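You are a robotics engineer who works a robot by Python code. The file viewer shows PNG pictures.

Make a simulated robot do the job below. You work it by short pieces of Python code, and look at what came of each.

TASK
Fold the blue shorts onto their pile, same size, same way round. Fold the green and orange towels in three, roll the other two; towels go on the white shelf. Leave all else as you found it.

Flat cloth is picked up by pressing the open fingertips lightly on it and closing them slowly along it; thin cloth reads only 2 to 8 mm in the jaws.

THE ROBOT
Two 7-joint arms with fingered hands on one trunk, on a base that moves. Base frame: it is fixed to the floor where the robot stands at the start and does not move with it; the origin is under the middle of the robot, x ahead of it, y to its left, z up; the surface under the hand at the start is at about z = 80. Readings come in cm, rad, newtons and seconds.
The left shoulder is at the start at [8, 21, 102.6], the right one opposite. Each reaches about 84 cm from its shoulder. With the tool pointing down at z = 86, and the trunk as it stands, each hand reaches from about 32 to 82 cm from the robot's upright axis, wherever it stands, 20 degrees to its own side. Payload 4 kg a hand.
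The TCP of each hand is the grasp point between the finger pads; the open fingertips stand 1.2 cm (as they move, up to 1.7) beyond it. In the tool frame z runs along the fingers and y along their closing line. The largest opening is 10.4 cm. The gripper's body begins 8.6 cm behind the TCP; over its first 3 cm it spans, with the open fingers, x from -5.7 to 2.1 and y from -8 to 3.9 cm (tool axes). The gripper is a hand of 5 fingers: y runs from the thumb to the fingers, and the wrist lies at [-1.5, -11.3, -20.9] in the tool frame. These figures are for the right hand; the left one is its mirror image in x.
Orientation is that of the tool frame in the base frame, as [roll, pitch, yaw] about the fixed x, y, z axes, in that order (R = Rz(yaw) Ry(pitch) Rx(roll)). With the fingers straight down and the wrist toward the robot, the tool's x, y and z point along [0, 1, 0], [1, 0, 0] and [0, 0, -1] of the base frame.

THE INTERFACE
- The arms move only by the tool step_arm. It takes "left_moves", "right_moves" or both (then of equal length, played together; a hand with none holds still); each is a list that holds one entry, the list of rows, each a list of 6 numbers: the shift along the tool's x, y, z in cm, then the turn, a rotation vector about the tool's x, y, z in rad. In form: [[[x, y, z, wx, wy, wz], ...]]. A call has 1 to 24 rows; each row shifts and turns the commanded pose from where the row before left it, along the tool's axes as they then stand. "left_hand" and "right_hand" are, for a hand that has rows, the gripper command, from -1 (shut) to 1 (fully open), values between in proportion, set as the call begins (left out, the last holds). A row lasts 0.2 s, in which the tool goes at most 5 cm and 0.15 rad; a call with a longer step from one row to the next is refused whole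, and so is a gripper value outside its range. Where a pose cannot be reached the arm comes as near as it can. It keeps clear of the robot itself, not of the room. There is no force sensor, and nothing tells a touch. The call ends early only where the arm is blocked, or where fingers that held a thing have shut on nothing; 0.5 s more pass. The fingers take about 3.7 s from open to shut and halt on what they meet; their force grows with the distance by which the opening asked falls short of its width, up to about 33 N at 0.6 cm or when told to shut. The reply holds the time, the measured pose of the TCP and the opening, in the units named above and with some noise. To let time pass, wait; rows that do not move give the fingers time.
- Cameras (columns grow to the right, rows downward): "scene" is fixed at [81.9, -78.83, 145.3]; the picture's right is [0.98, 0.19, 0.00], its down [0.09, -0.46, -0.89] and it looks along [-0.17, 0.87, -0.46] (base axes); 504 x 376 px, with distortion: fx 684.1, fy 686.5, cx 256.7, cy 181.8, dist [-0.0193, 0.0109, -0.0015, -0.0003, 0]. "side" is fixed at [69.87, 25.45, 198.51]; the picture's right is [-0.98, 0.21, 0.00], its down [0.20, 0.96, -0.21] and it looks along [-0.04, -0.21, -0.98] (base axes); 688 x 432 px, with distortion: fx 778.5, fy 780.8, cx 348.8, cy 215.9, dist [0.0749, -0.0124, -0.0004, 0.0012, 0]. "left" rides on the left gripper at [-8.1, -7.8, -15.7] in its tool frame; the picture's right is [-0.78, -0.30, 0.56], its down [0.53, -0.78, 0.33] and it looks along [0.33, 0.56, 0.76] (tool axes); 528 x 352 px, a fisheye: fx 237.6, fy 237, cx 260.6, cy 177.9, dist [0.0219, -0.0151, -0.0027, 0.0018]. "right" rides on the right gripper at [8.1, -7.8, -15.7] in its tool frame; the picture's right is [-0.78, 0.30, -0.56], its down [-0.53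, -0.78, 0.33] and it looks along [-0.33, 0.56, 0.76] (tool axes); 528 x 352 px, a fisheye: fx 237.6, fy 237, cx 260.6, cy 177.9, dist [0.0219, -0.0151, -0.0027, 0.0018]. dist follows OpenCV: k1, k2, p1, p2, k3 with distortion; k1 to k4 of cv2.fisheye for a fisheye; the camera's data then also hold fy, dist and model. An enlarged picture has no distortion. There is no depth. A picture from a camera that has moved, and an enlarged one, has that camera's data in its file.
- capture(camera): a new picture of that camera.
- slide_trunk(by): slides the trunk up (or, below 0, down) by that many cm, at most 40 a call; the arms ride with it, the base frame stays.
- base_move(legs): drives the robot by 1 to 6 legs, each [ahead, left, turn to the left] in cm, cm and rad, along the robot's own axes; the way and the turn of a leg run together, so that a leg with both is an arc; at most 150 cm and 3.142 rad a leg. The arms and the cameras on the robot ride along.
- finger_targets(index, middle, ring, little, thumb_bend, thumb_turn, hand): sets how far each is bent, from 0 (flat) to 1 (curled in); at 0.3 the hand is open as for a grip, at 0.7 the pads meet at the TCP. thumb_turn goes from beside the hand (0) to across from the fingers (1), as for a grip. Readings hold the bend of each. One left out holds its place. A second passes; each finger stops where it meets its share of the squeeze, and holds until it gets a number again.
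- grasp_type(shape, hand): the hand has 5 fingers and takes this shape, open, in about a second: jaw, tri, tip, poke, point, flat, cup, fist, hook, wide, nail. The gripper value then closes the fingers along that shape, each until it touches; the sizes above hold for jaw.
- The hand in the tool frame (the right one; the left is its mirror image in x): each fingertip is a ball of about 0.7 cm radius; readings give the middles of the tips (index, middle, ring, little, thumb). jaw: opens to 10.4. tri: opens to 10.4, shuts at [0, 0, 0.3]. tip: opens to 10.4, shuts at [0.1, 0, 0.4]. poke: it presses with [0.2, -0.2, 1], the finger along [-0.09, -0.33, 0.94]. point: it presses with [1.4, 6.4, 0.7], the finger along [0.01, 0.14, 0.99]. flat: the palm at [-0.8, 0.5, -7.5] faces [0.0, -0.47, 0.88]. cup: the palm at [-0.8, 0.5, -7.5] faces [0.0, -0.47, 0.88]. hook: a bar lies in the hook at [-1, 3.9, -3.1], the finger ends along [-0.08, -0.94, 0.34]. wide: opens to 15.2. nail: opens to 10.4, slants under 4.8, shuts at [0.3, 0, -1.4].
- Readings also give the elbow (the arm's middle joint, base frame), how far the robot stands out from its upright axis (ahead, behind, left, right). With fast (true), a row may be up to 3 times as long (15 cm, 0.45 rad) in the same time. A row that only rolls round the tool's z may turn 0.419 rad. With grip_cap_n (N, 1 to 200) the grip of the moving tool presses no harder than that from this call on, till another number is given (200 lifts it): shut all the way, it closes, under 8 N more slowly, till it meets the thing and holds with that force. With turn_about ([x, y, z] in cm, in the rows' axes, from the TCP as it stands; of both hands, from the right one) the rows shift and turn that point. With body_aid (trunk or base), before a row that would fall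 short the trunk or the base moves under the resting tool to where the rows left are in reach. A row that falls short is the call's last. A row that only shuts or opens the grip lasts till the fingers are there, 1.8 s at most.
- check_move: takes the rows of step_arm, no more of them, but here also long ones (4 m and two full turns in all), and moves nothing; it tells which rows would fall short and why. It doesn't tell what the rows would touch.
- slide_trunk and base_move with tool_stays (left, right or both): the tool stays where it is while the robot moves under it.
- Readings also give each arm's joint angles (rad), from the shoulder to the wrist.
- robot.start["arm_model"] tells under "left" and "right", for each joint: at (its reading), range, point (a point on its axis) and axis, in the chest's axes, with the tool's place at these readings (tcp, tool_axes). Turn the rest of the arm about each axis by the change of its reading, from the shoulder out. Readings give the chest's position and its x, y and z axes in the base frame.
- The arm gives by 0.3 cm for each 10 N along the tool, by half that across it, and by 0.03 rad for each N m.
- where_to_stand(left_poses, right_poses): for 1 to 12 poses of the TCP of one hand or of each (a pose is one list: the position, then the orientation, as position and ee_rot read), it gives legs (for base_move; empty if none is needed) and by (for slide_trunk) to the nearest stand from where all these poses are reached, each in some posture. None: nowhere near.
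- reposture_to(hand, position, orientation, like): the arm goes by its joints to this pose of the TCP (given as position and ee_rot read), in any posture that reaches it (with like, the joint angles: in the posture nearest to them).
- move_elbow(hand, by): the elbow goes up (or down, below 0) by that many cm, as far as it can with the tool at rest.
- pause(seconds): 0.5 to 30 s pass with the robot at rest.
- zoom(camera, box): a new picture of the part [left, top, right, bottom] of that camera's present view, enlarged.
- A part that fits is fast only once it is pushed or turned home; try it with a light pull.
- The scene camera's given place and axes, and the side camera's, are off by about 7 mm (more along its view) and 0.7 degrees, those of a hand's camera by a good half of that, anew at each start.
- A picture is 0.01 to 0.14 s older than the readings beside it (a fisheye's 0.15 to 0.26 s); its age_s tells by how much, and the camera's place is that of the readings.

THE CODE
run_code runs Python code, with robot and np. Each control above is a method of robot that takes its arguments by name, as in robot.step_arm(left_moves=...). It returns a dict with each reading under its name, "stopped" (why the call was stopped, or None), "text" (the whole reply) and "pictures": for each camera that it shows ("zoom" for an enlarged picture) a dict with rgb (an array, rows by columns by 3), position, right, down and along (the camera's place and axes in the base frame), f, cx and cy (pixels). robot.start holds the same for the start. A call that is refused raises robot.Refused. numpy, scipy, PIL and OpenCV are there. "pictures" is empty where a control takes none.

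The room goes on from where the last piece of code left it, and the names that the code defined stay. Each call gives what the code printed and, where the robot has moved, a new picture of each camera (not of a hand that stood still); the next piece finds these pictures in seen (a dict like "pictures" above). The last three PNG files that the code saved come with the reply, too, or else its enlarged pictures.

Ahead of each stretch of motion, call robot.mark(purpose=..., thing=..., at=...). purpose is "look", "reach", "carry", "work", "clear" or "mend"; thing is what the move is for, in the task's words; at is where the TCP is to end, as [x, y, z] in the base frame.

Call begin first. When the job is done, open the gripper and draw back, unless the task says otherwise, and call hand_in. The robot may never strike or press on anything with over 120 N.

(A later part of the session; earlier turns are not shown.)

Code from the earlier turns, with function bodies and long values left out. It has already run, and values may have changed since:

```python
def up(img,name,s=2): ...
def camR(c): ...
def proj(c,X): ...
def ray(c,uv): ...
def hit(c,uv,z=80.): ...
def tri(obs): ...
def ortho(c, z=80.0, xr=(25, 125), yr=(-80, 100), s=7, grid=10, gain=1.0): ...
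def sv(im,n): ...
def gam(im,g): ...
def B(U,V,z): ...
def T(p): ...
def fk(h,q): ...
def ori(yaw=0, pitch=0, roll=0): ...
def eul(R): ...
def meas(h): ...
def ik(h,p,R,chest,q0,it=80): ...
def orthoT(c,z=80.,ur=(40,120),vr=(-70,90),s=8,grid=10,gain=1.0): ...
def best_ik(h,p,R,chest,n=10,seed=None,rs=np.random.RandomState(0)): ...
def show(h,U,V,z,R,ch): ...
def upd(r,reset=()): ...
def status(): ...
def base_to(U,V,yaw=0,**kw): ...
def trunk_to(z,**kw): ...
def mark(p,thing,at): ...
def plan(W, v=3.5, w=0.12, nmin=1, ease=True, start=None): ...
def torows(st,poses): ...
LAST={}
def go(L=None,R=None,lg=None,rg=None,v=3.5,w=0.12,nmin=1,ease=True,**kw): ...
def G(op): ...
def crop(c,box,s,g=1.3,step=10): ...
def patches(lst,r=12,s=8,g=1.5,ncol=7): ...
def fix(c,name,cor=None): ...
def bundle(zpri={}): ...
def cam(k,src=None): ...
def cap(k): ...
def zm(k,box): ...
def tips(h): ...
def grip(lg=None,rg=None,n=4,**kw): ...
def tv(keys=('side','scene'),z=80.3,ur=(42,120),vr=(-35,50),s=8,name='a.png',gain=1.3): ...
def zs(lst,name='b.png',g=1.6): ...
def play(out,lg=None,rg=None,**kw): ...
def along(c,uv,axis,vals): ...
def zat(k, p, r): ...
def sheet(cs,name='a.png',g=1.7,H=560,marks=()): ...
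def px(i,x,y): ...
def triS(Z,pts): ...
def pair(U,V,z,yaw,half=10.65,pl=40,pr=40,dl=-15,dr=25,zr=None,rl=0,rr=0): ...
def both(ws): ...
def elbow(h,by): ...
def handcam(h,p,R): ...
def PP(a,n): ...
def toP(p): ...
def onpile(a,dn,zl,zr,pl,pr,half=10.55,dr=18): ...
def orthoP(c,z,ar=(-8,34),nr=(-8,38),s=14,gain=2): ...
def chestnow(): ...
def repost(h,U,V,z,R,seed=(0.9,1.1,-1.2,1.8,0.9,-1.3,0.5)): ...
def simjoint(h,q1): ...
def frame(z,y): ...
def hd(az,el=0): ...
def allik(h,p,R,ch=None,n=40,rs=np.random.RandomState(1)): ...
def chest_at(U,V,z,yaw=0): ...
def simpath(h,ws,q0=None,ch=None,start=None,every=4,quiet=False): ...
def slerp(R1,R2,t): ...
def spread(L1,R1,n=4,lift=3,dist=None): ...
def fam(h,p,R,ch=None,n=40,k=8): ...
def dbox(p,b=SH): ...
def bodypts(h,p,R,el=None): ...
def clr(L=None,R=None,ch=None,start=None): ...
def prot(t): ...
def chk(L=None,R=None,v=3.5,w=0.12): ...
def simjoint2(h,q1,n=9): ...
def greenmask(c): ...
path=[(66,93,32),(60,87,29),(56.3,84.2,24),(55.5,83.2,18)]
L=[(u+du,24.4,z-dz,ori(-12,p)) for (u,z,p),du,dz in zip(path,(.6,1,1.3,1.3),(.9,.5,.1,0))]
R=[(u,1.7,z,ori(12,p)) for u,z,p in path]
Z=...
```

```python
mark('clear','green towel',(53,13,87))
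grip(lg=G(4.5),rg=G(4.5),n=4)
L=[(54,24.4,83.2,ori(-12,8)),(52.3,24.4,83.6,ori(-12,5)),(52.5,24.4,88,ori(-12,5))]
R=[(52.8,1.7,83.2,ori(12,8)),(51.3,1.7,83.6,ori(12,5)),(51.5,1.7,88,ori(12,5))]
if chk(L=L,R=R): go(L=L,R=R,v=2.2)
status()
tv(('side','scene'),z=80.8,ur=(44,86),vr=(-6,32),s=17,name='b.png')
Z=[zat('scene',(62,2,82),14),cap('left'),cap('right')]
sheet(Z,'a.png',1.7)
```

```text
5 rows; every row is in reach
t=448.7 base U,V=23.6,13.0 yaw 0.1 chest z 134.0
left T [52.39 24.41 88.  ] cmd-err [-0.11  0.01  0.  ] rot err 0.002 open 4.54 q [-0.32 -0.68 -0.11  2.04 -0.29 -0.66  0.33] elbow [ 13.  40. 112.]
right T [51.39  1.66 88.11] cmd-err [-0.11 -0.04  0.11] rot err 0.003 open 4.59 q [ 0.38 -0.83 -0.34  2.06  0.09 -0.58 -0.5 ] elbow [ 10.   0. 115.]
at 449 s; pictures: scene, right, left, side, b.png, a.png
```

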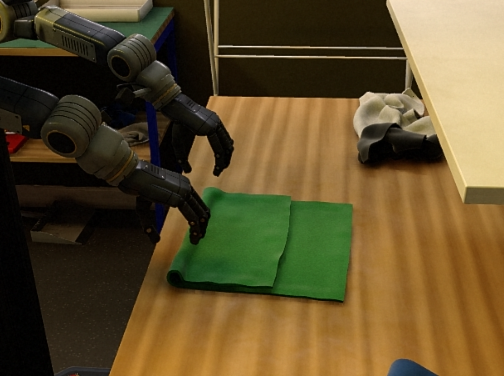

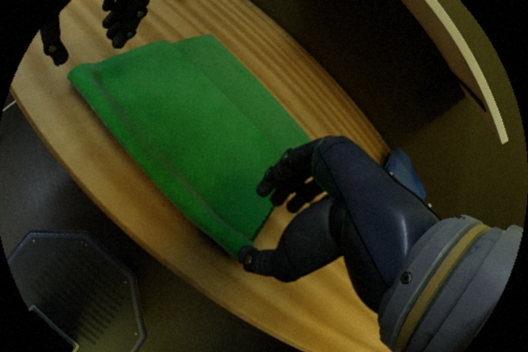

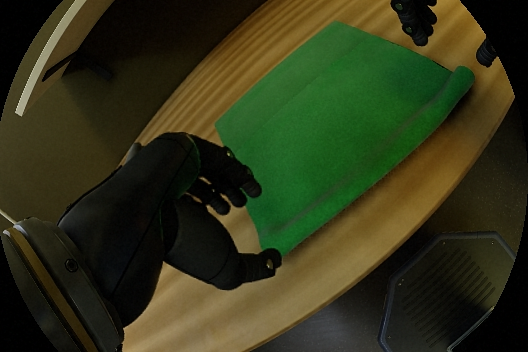

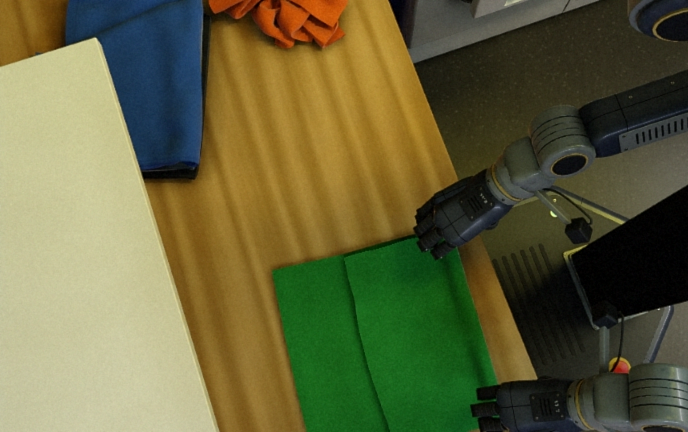

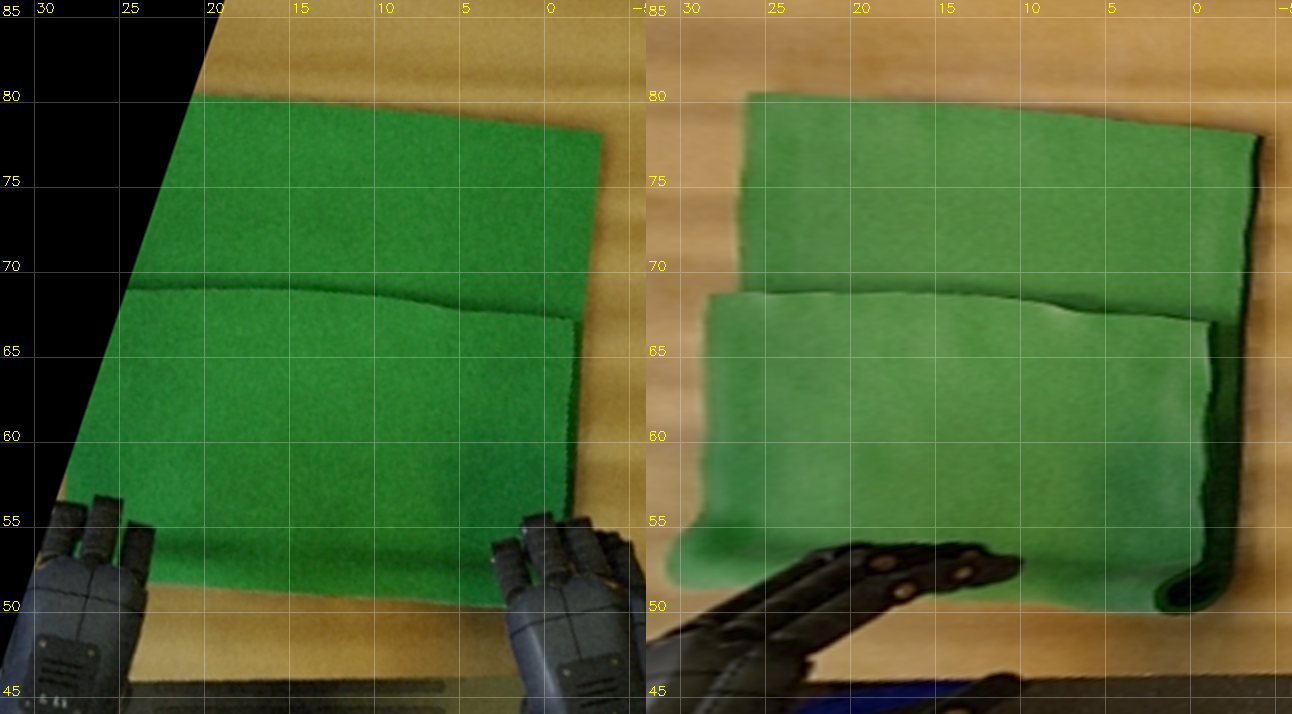

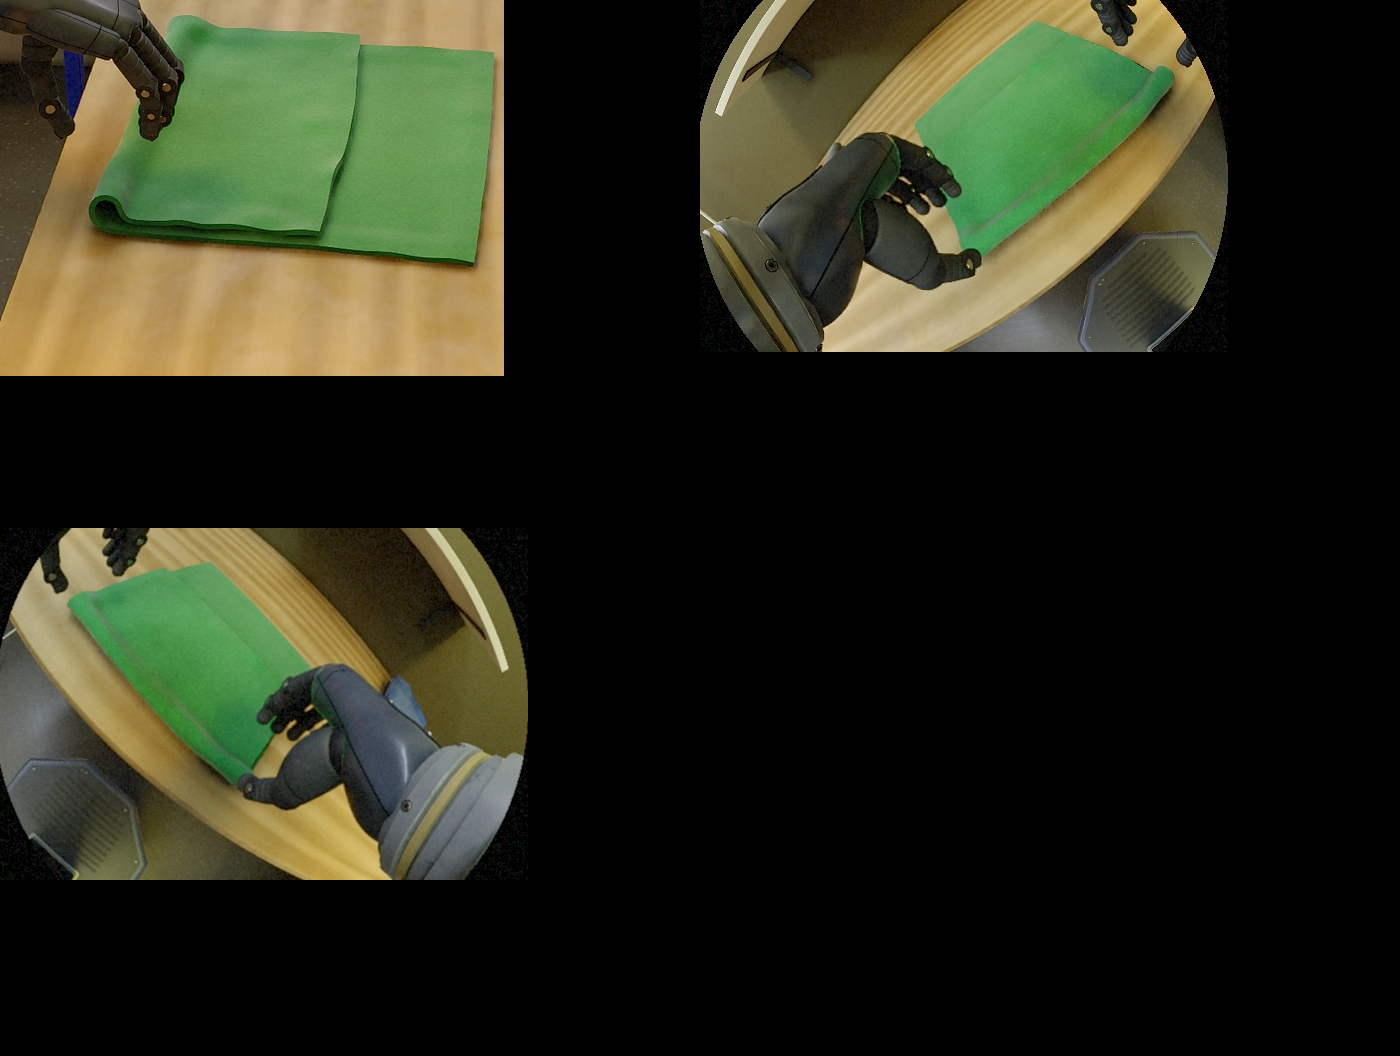

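```python
mark('mend','green towel',(68,12.6,81.6))
base_to(10,12.8,0)
L=[(55,23.5,88,ori(-11,4)),(67.5,23.2,85,ori(-10,-3)),(68.9,23.2,83,ori(-10,-5)),(68.9,23.2,81.5,ori(-10,-5))]
R=[(54,1.8,88,ori(10,4)),(66,1.9,85,ori(8,-3)),(67.3,1.9,83,ori(8,-5)),(67.3,1.9,81.5,ori(8,-5))]
status()
for cz in (134,126,122):
    print(cz,simpath('left',[(68.9,23.2,81.5,ori(-10,-5)),(77,23.2,81.2,ori(-10,-5))],ch=chest_at(10,12.8,cz),quiet=True))
```

```text
t=450.6 base U,V=9.9,12.6 yaw -0.2 chest z 134.0
left T [38.82 24.13 88.02] cmd-err [0. 0. 0.] rot err 0.000 open 4.54 q [-0.32 -0.68 -0.11  2.04 -0.29 -0.66  0.33] elbow [ -1.  40. 112.]
right T [37.8   1.39 88.06] cmd-err [0. 0. 0.] rot err 0.000 open 4.59 q [ 0.38 -0.83 -0.34  2.05  0.09 -0.58 -0.5 ] elbow [ -4.  -0. 115.]
134 (array([-0.17,  0.92,  0.13,  0.21, -0.08, -0.56, -0.07]), np.float64(0.17127738273447493), np.float64(0.014831371243693532))
126 (array([-0.18,  0.81,  0.1 ,  0.66, -0.04, -0.91, -0.06]), np.float64(0.30003944800206117), np.float64(0.012425200682339299))
122 (array([-0.18,  0.82,  0.07,  0.78, -0.02, -1.04, -0.05]), np.float64(0.18356745257159313), np.float64(0.01566100012023088))
at 451 s; pictures: scene, right, left, side
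```

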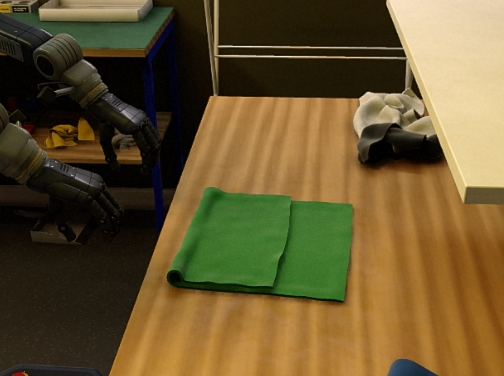

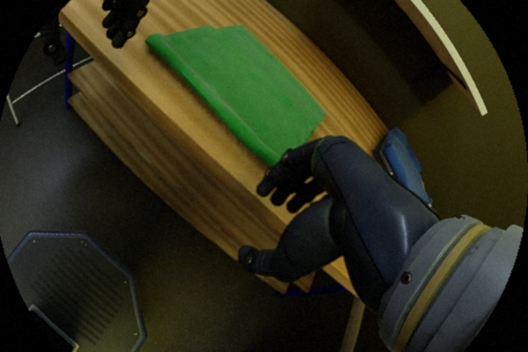

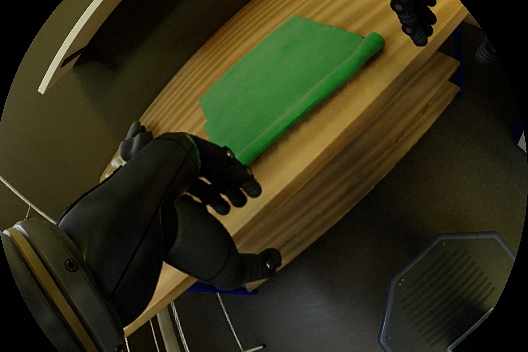

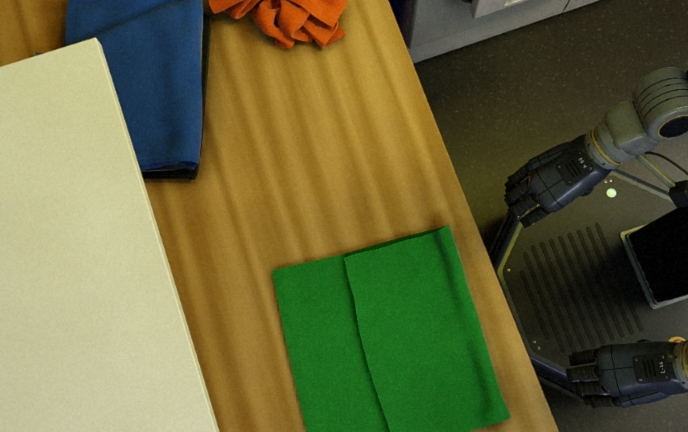

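```python
if clr(L,R)>2 and chk(L=L,R=R):
    go(L=L,R=R,lg=G(3.1),rg=G(3.1),v=3.2); status(); print(tips('left'),tips('right'))
    Z=[zat('scene',(64,6,82),17),zat('left',(68,22,81),9),zat('right',(67,2,81),9)]
    sheet(Z,'a.png',1.7)
```

```text
left shelf clr [45.9 43.2 40.1 37.  34.  31.  28.2 25.9 24.  23.1 23.6] min 23.1 | table clr min 3.7
right shelf clr [46.9 44.1 40.9 37.8 34.9 31.9 29.2 27.  25.2 24.8 25.2] min 24.8 | table clr min 3.7
11 rows; every row is in reach
t=453.6 base U,V=10.0,12.6 yaw -0.2 chest z 134.0
left T [69.19 23.15 81.72] cmd-err [ 0.29 -0.05  0.22] rot err 0.007 open 2.97 q [-0.24  0.49  0.12  0.92 -0.04 -0.84 -0.04] elbow [ 30.  30. 107.]
right T [67.55  1.9  81.62] cmd-err [ 0.25 -0.    0.12] rot err 0.006 open 3.02 q [ 0.28  0.52 -0.85  1.    0.2  -0.84  0.37] elbow [ 31. -14. 107.]
[[71.24 22.27 81.2 ]
 [71.53 23.87 81.07]
 [71.95 25.51 81.55]
 [72.55 26.84 82.71]
 [66.95 23.63 81.67]] [[69.65  2.83 81.07]
 [69.84  1.15 81.09]
 [70.16 -0.45 81.43]
 [70.72 -2.05 82.58]
 [65.15  1.52 81.52]]
at 454 s; pictures: scene, right, left, side, a.png
```

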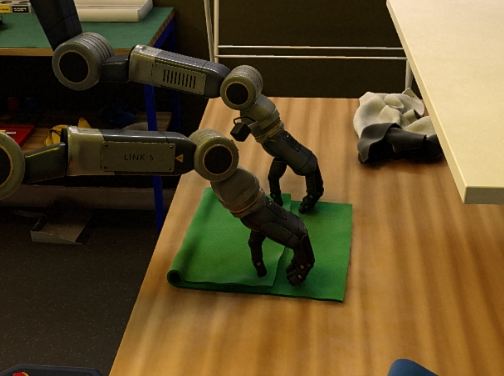

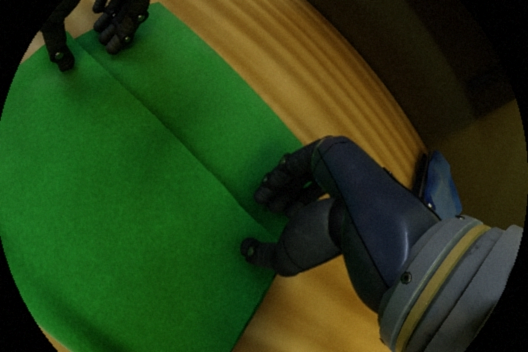

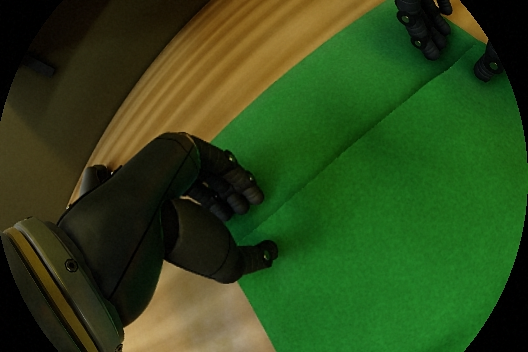

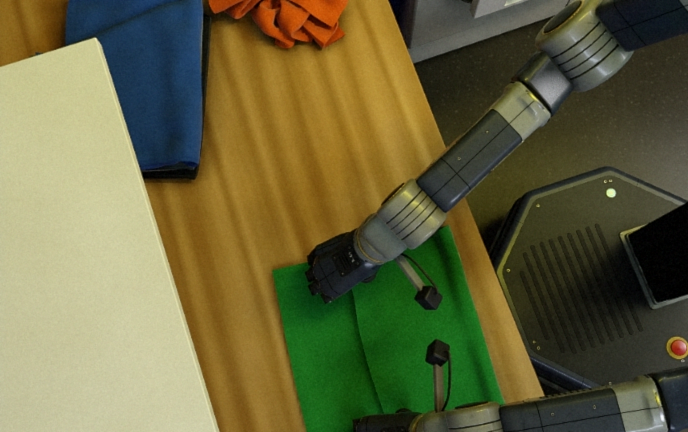

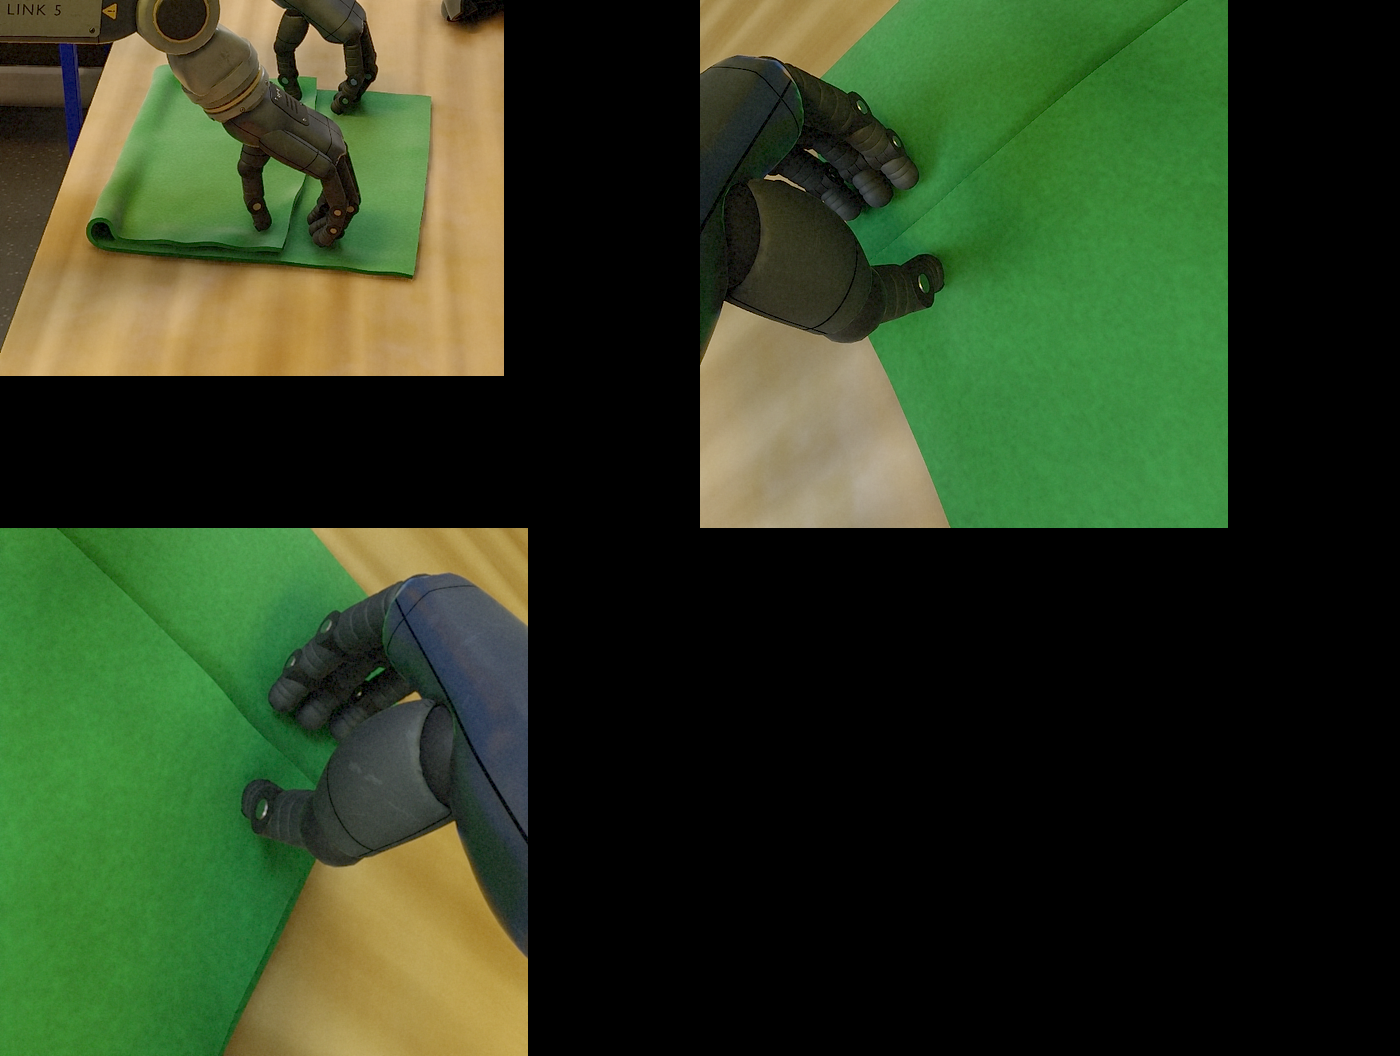

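```python
go(L=[(67.1,23.3,81.5,ori(-10,-2.6))],R=[(65.5,1.8,81.45,ori(8,-2.6))],lg=G(6.8),rg=G(6.8),nmin=7,ease=False); status(); print(tips('left'),tips('right'))
Z=[zat('scene',(64,6,82),17),zat('side',(64,12,81),20),cap('left'),cap('right')]
sheet(Z,'a.png',1.7)
```

```text
t=455.5 base U,V=10.0,12.6 yaw -0.2 chest z 134.0
left T [67.41 23.25 81.65] cmd-err [ 0.31 -0.05  0.15] rot err 0.003 open 3.05 q [-0.26  0.39  0.12  1.03 -0.03 -0.82 -0.02] elbow [ 28.  31. 106.]
right T [65.76  1.81 81.51] cmd-err [0.26 0.01 0.06] rot err 0.005 open 3.19 q [ 0.34  0.43 -0.86  1.1   0.12 -0.83  0.36] elbow [ 28. -14. 106.]
[[69.29 22.27 81.27]
 [69.9  24.02 81.15]
 [69.64 25.71 81.47]
 [70.18 27.   82.74]
 [65.58 23.42 81.6 ]] [[67.64  2.73 81.04]
 [68.33  1.   81.05]
 [67.96 -0.57 81.35]
 [68.52 -2.11 82.63]
 [63.89  1.48 81.43]]
at 456 s; pictures: scene, right, left, side, a.png
```

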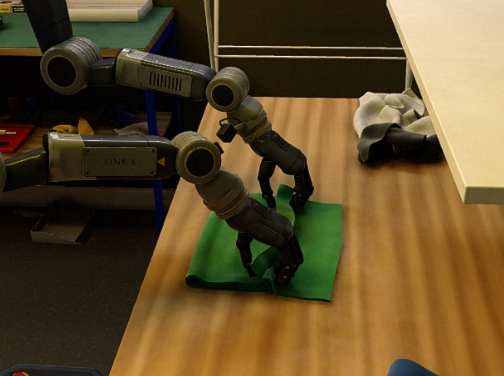

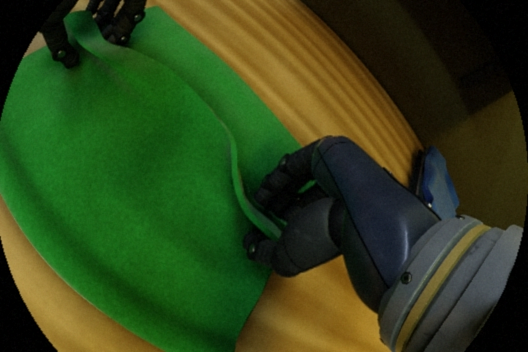

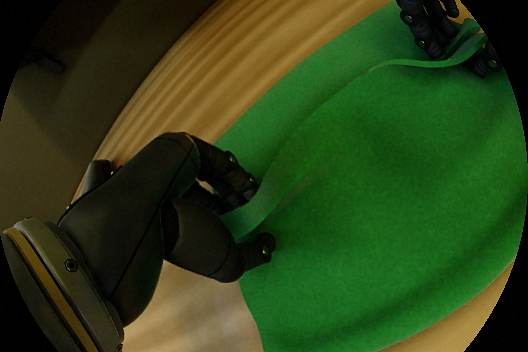

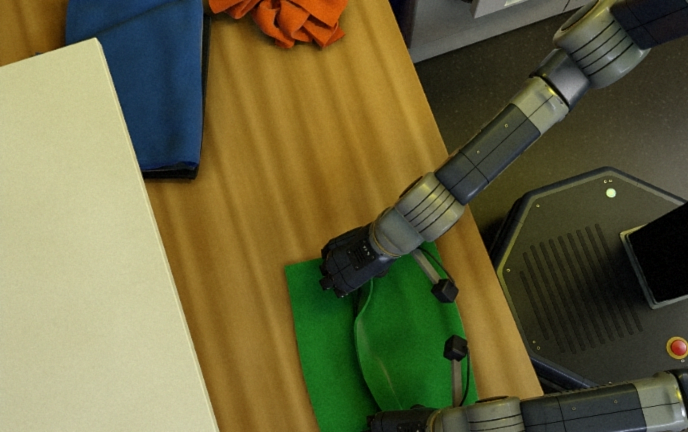

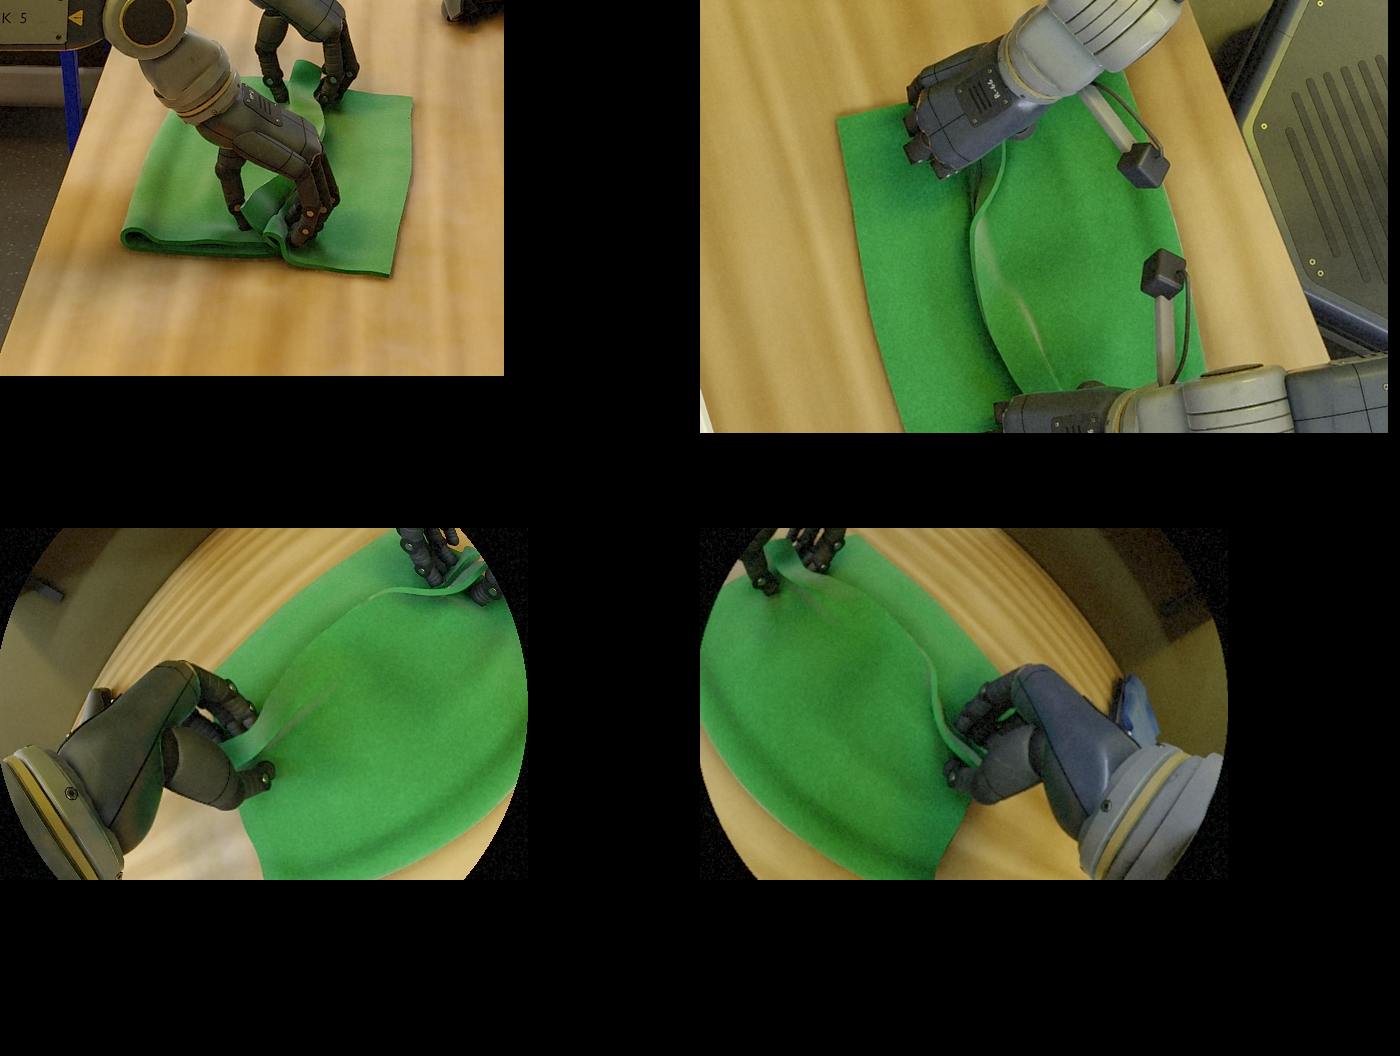

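```python
print(LAST['r']['text']); print(G(6.8),G(3.1))
```

```text
clock: 455.5
left_position: [64.23, 30.98, 81.65]
left_ee_rot: [-3.098, -0.002, 1.515]
left_opening: 3.05
left_shape: jaw
left_bend: [0.61, 0.58, 0.62, 0.62, 0.59, 1.0]
left_fingertips: [[-0.64, 2.03, 0.29], [1.19, 2.34, 0.4], [2.81, 1.78, 0.11], [4.17, 2.03, -1.17], [-0.15, -1.83, 0.13]]
left_joint angles: [-0.255, 0.393, 0.12, 1.035, -0.033, -0.822, -0.024]
left_elbow: [23.7, 34.0, 105.5]
right_position: [65.1, 9.49, 81.51]
right_ee_rot: [-3.094, -0.002, 1.824]
right_opening: 3.19
right_shape: jaw
right_bend: [0.6, 0.57, 0.61, 0.61, 0.58, 1.0]
right_fingertips: [[0.66, 2.01, 0.38], [-1.15, 2.45, 0.34], [-2.65, 1.86, 0.07], [-4.25, 2.14, -1.23], [-0.07, -1.89, 0.17]]
right_joint angles: [0.339, 0.431, -0.855, 1.1, 0.12, -0.831, 0.365]
right_elbow: [29.7, -10.1, 106.2]
left joints allow a turn about the tool's z of: [1.222, -1.571]
right joints allow a turn about the tool's z of: [1.571, -1.396]
trunk travel left (down, up): [-71.5, 12.5]
robot x, y, heading: [8.42, 13.67, 0.114]
stands out: [63.0, 27.0, 29.0, 33.0]
chest position: [8.94, 13.86, 133.98]
chest axes: [[0.9936, 0.113, -0.0021], [-0.113, 0.9936, 0.0001], [0.0021, 0.0001, 1.0]]
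0.3076923076923077 -0.40384615384615385
at 456 s; pictures: none, as the robot has not moved
```

```python
r=robot.capture(camera='scene'); print({k:r[k] for k in r if 'opening' in k or 'bend' in k or k=='clock'})
Z=[zat('scene',(66,1,82),7),zat('scene',(67,23,82),7),zat('left',(67,23,81),8),zat('right',(66,2,81),8)]
sheet(Z,'a.png',1.8)
```

```text
{}
at 456 s; pictures: a.png
```

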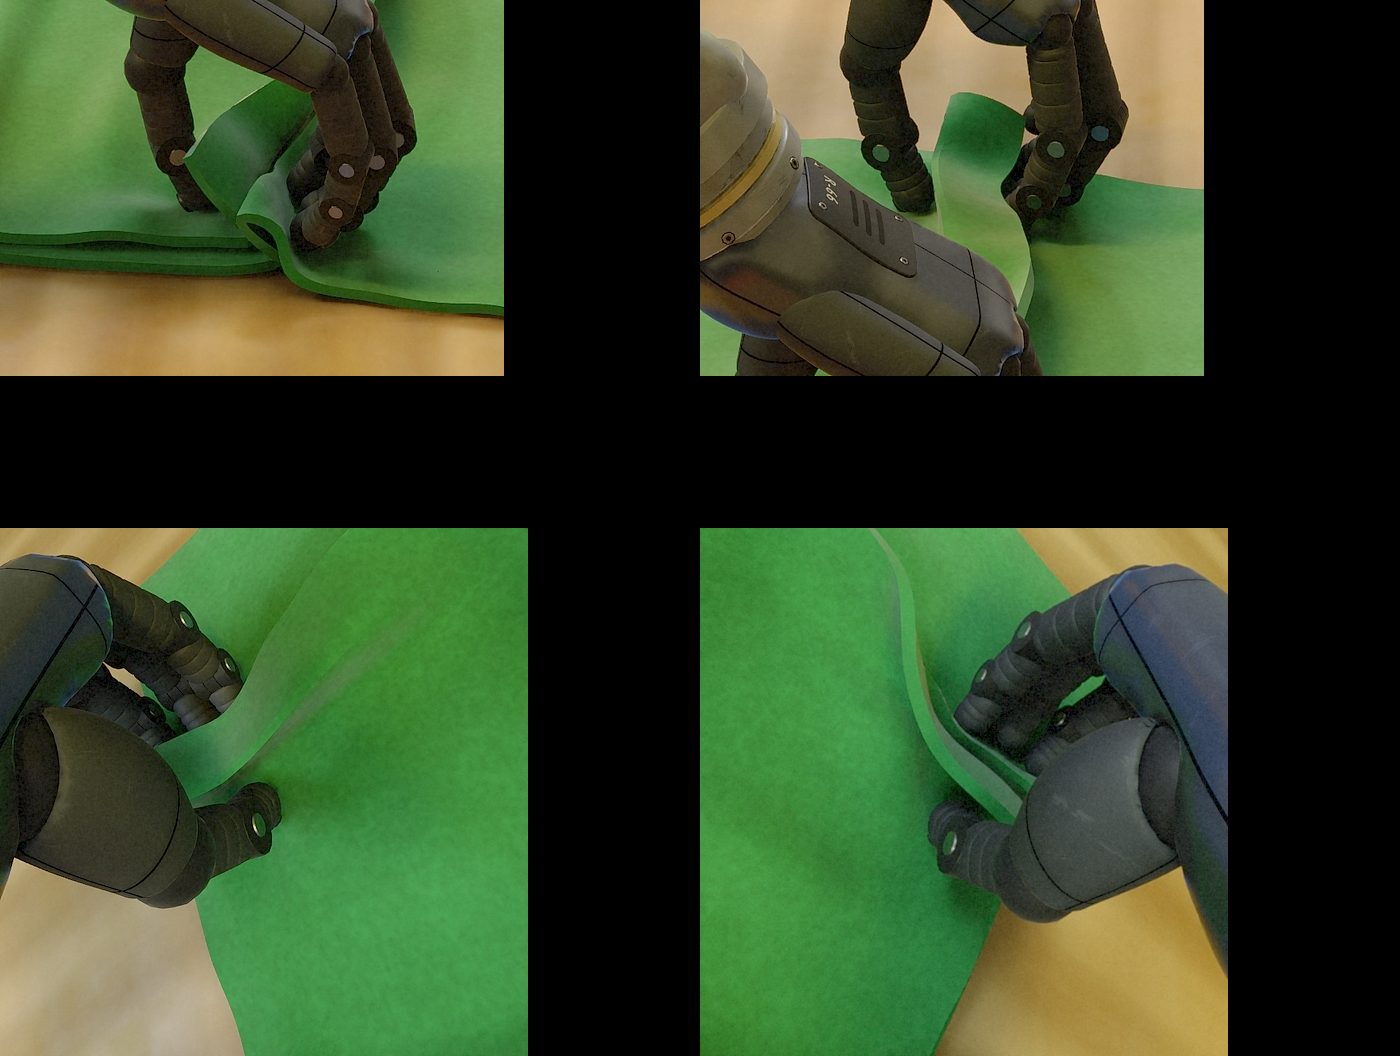

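```python
go(L=[(67.6,23.3,84,ori(-10,-2)),(69,23,88,ori(-18,5))],R=[(66,1.8,84,ori(8,-2)),(65,1.5,88,ori(20,2))],v=2.5); status()
tv(('side','scene'),z=80.8,ur=(44,86),vr=(-6,32),s=17,name='b.png')
Z=[zat('scene',(64,6,82),17),cap('left'),cap('right')]
sheet(Z,'a.png',1.7)
```

```text
t=457.9 base U,V=10.0,12.6 yaw -0.2 chest z 134.0
left T [69.01 23.   87.87] cmd-err [ 0.01  0.   -0.13] rot err 0.004 open 6.69 q [-0.2   0.37  0.1   1.23  0.13 -0.88 -0.26] elbow [ 27.  32. 105.]
right T [65.08  1.5  87.92] cmd-err [ 0.08  0.   -0.08] rot err 0.006 open 6.64 q [ 0.51  0.38 -0.88  1.36  0.3  -0.92 -0.02] elbow [ 26. -15. 106.]
at 458 s; pictures: scene, right, left, side, b.png, a.png
```

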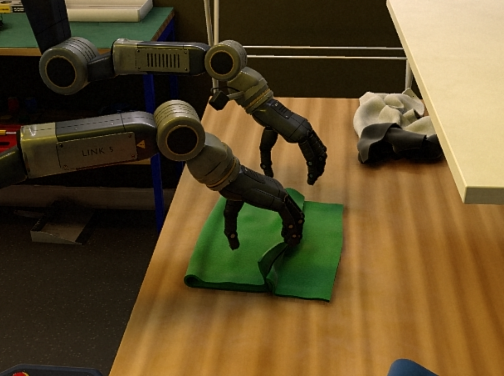

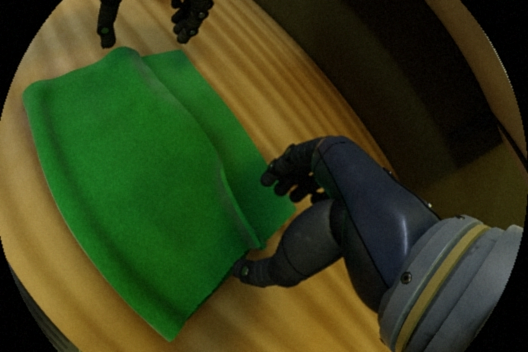

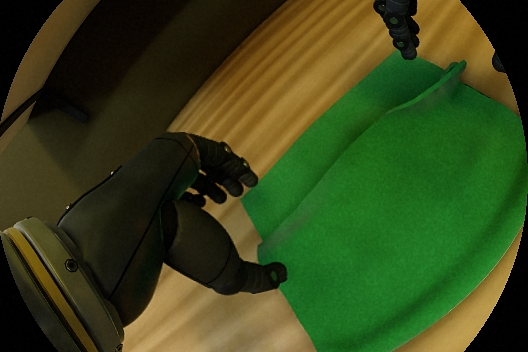

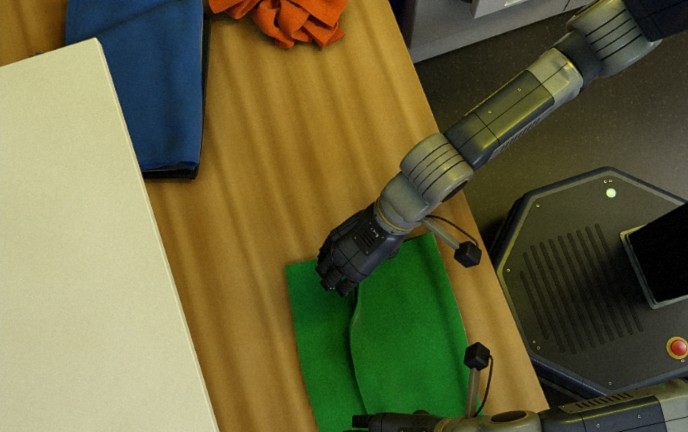

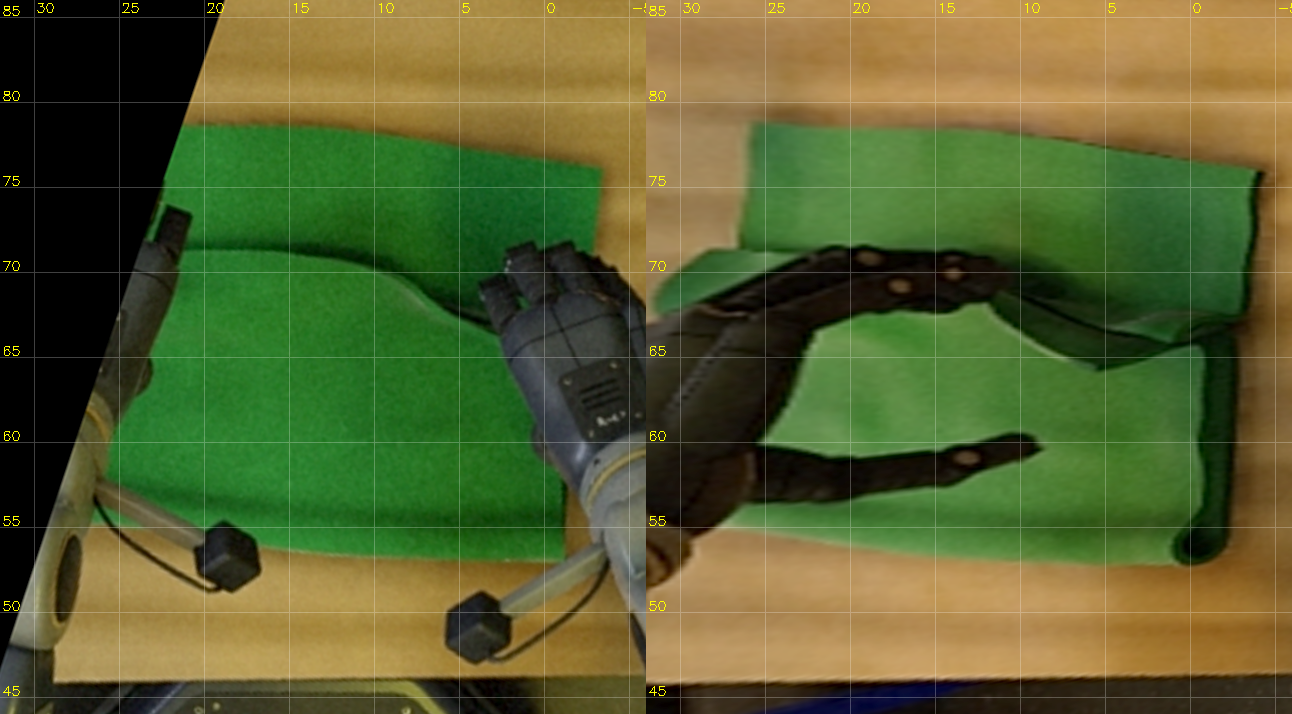

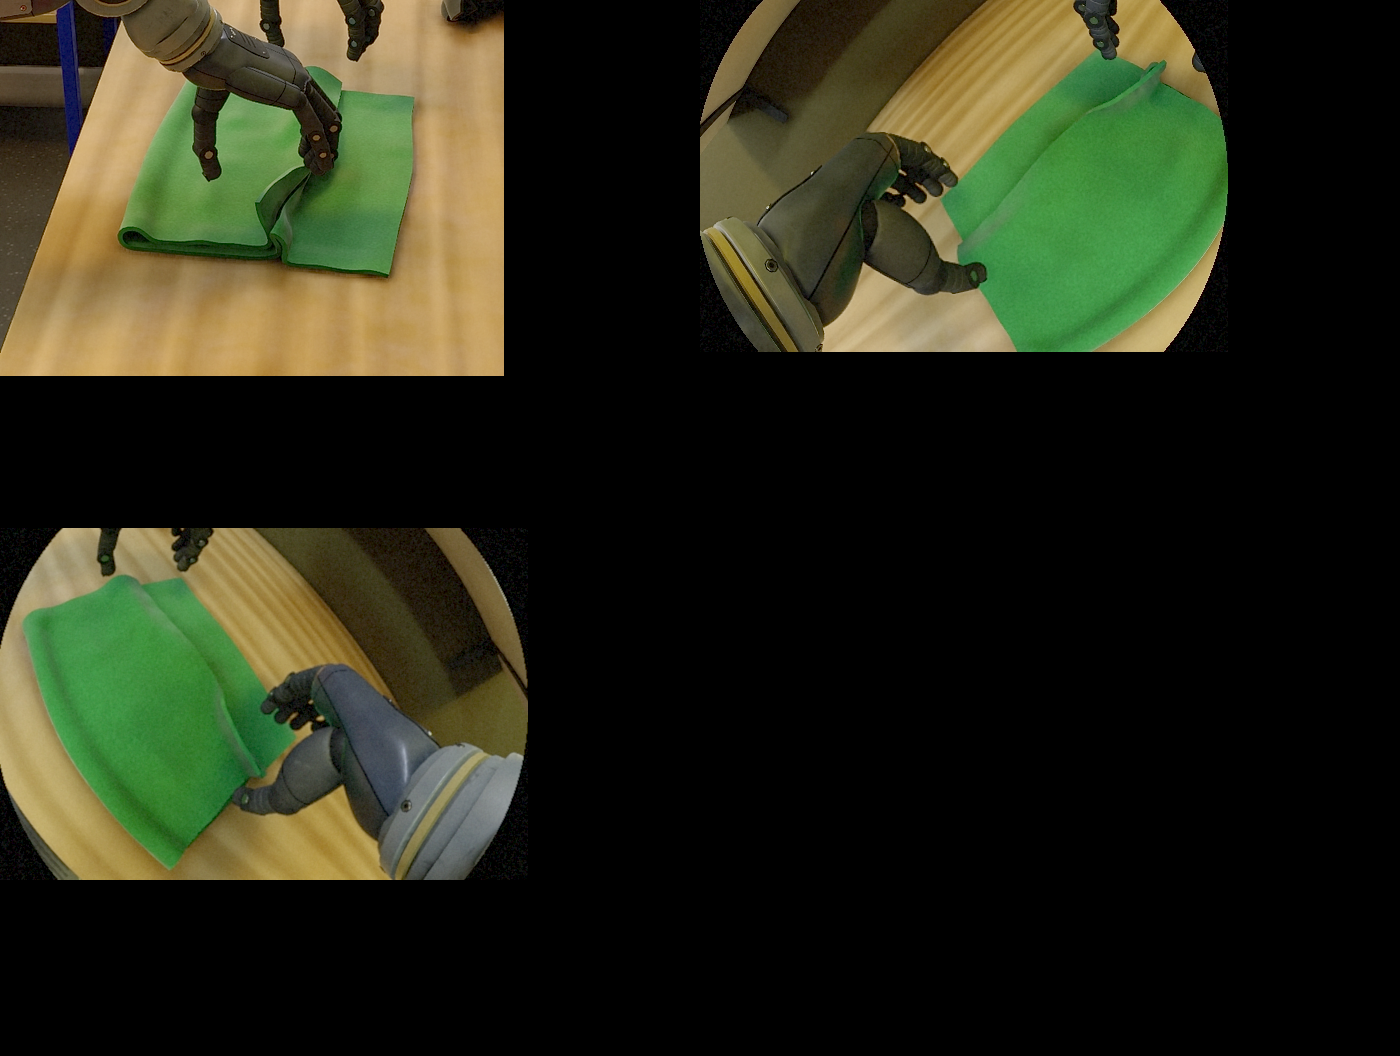

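```python
L=[(75.5,23.2,85,ori(-12,0)),(76.8,23.2,82.5,ori(-10,-2.5)),(76.8,23.2,81.05,ori(-10,-2.5))]
R=[(73,-0.4,85,ori(8,0)),(74.4,-0.6,82.5,ori(2,-2.5)),(74.4,-0.6,81.05,ori(2,-2.5))]
mark('mend','green towel',(75.6,11.3,81.1))
if chk(L=L,R=R):
    go(L=L,R=R,lg=G(4.2),rg=G(4.2),v=2.5); status(); print(tips('left'),tips('right'))
    Z=[zat('scene',(74,6,82),12),zat('left',(77,23,81),8),zat('right',(74.4,-0.6,81),8)]
    sheet(Z,'a.png',1.7)
```

```text
6 rows; every row is in reach
t=459.8 base U,V=10.0,12.6 yaw -0.2 chest z 134.0
left T [76.98 23.16 81.43] cmd-err [ 0.18 -0.04  0.38] rot err 0.005 open 4.03 q [-0.17  0.81  0.11  0.39 -0.05 -0.59 -0.07] elbow [ 38.  30. 112.]
right T [74.6  -0.6  81.28] cmd-err [ 0.2  -0.    0.23] rot err 0.005 open 4.17 q [ 0.13  0.73 -0.76  0.62  0.26 -0.67  0.42] elbow [ 37. -12. 111.]
[[79.56 22.13 80.92]
 [79.78 23.73 80.92]
 [80.32 25.4  81.42]
 [80.68 26.79 82.55]
 [74.09 23.7  81.22]] [[77.2   0.06 80.81]
 [77.47 -1.69 80.79]
 [77.62 -3.13 81.15]
 [77.93 -4.64 82.36]
 [71.66 -0.72 81.05]]
at 460 s; pictures: scene, right, left, side, a.png
```

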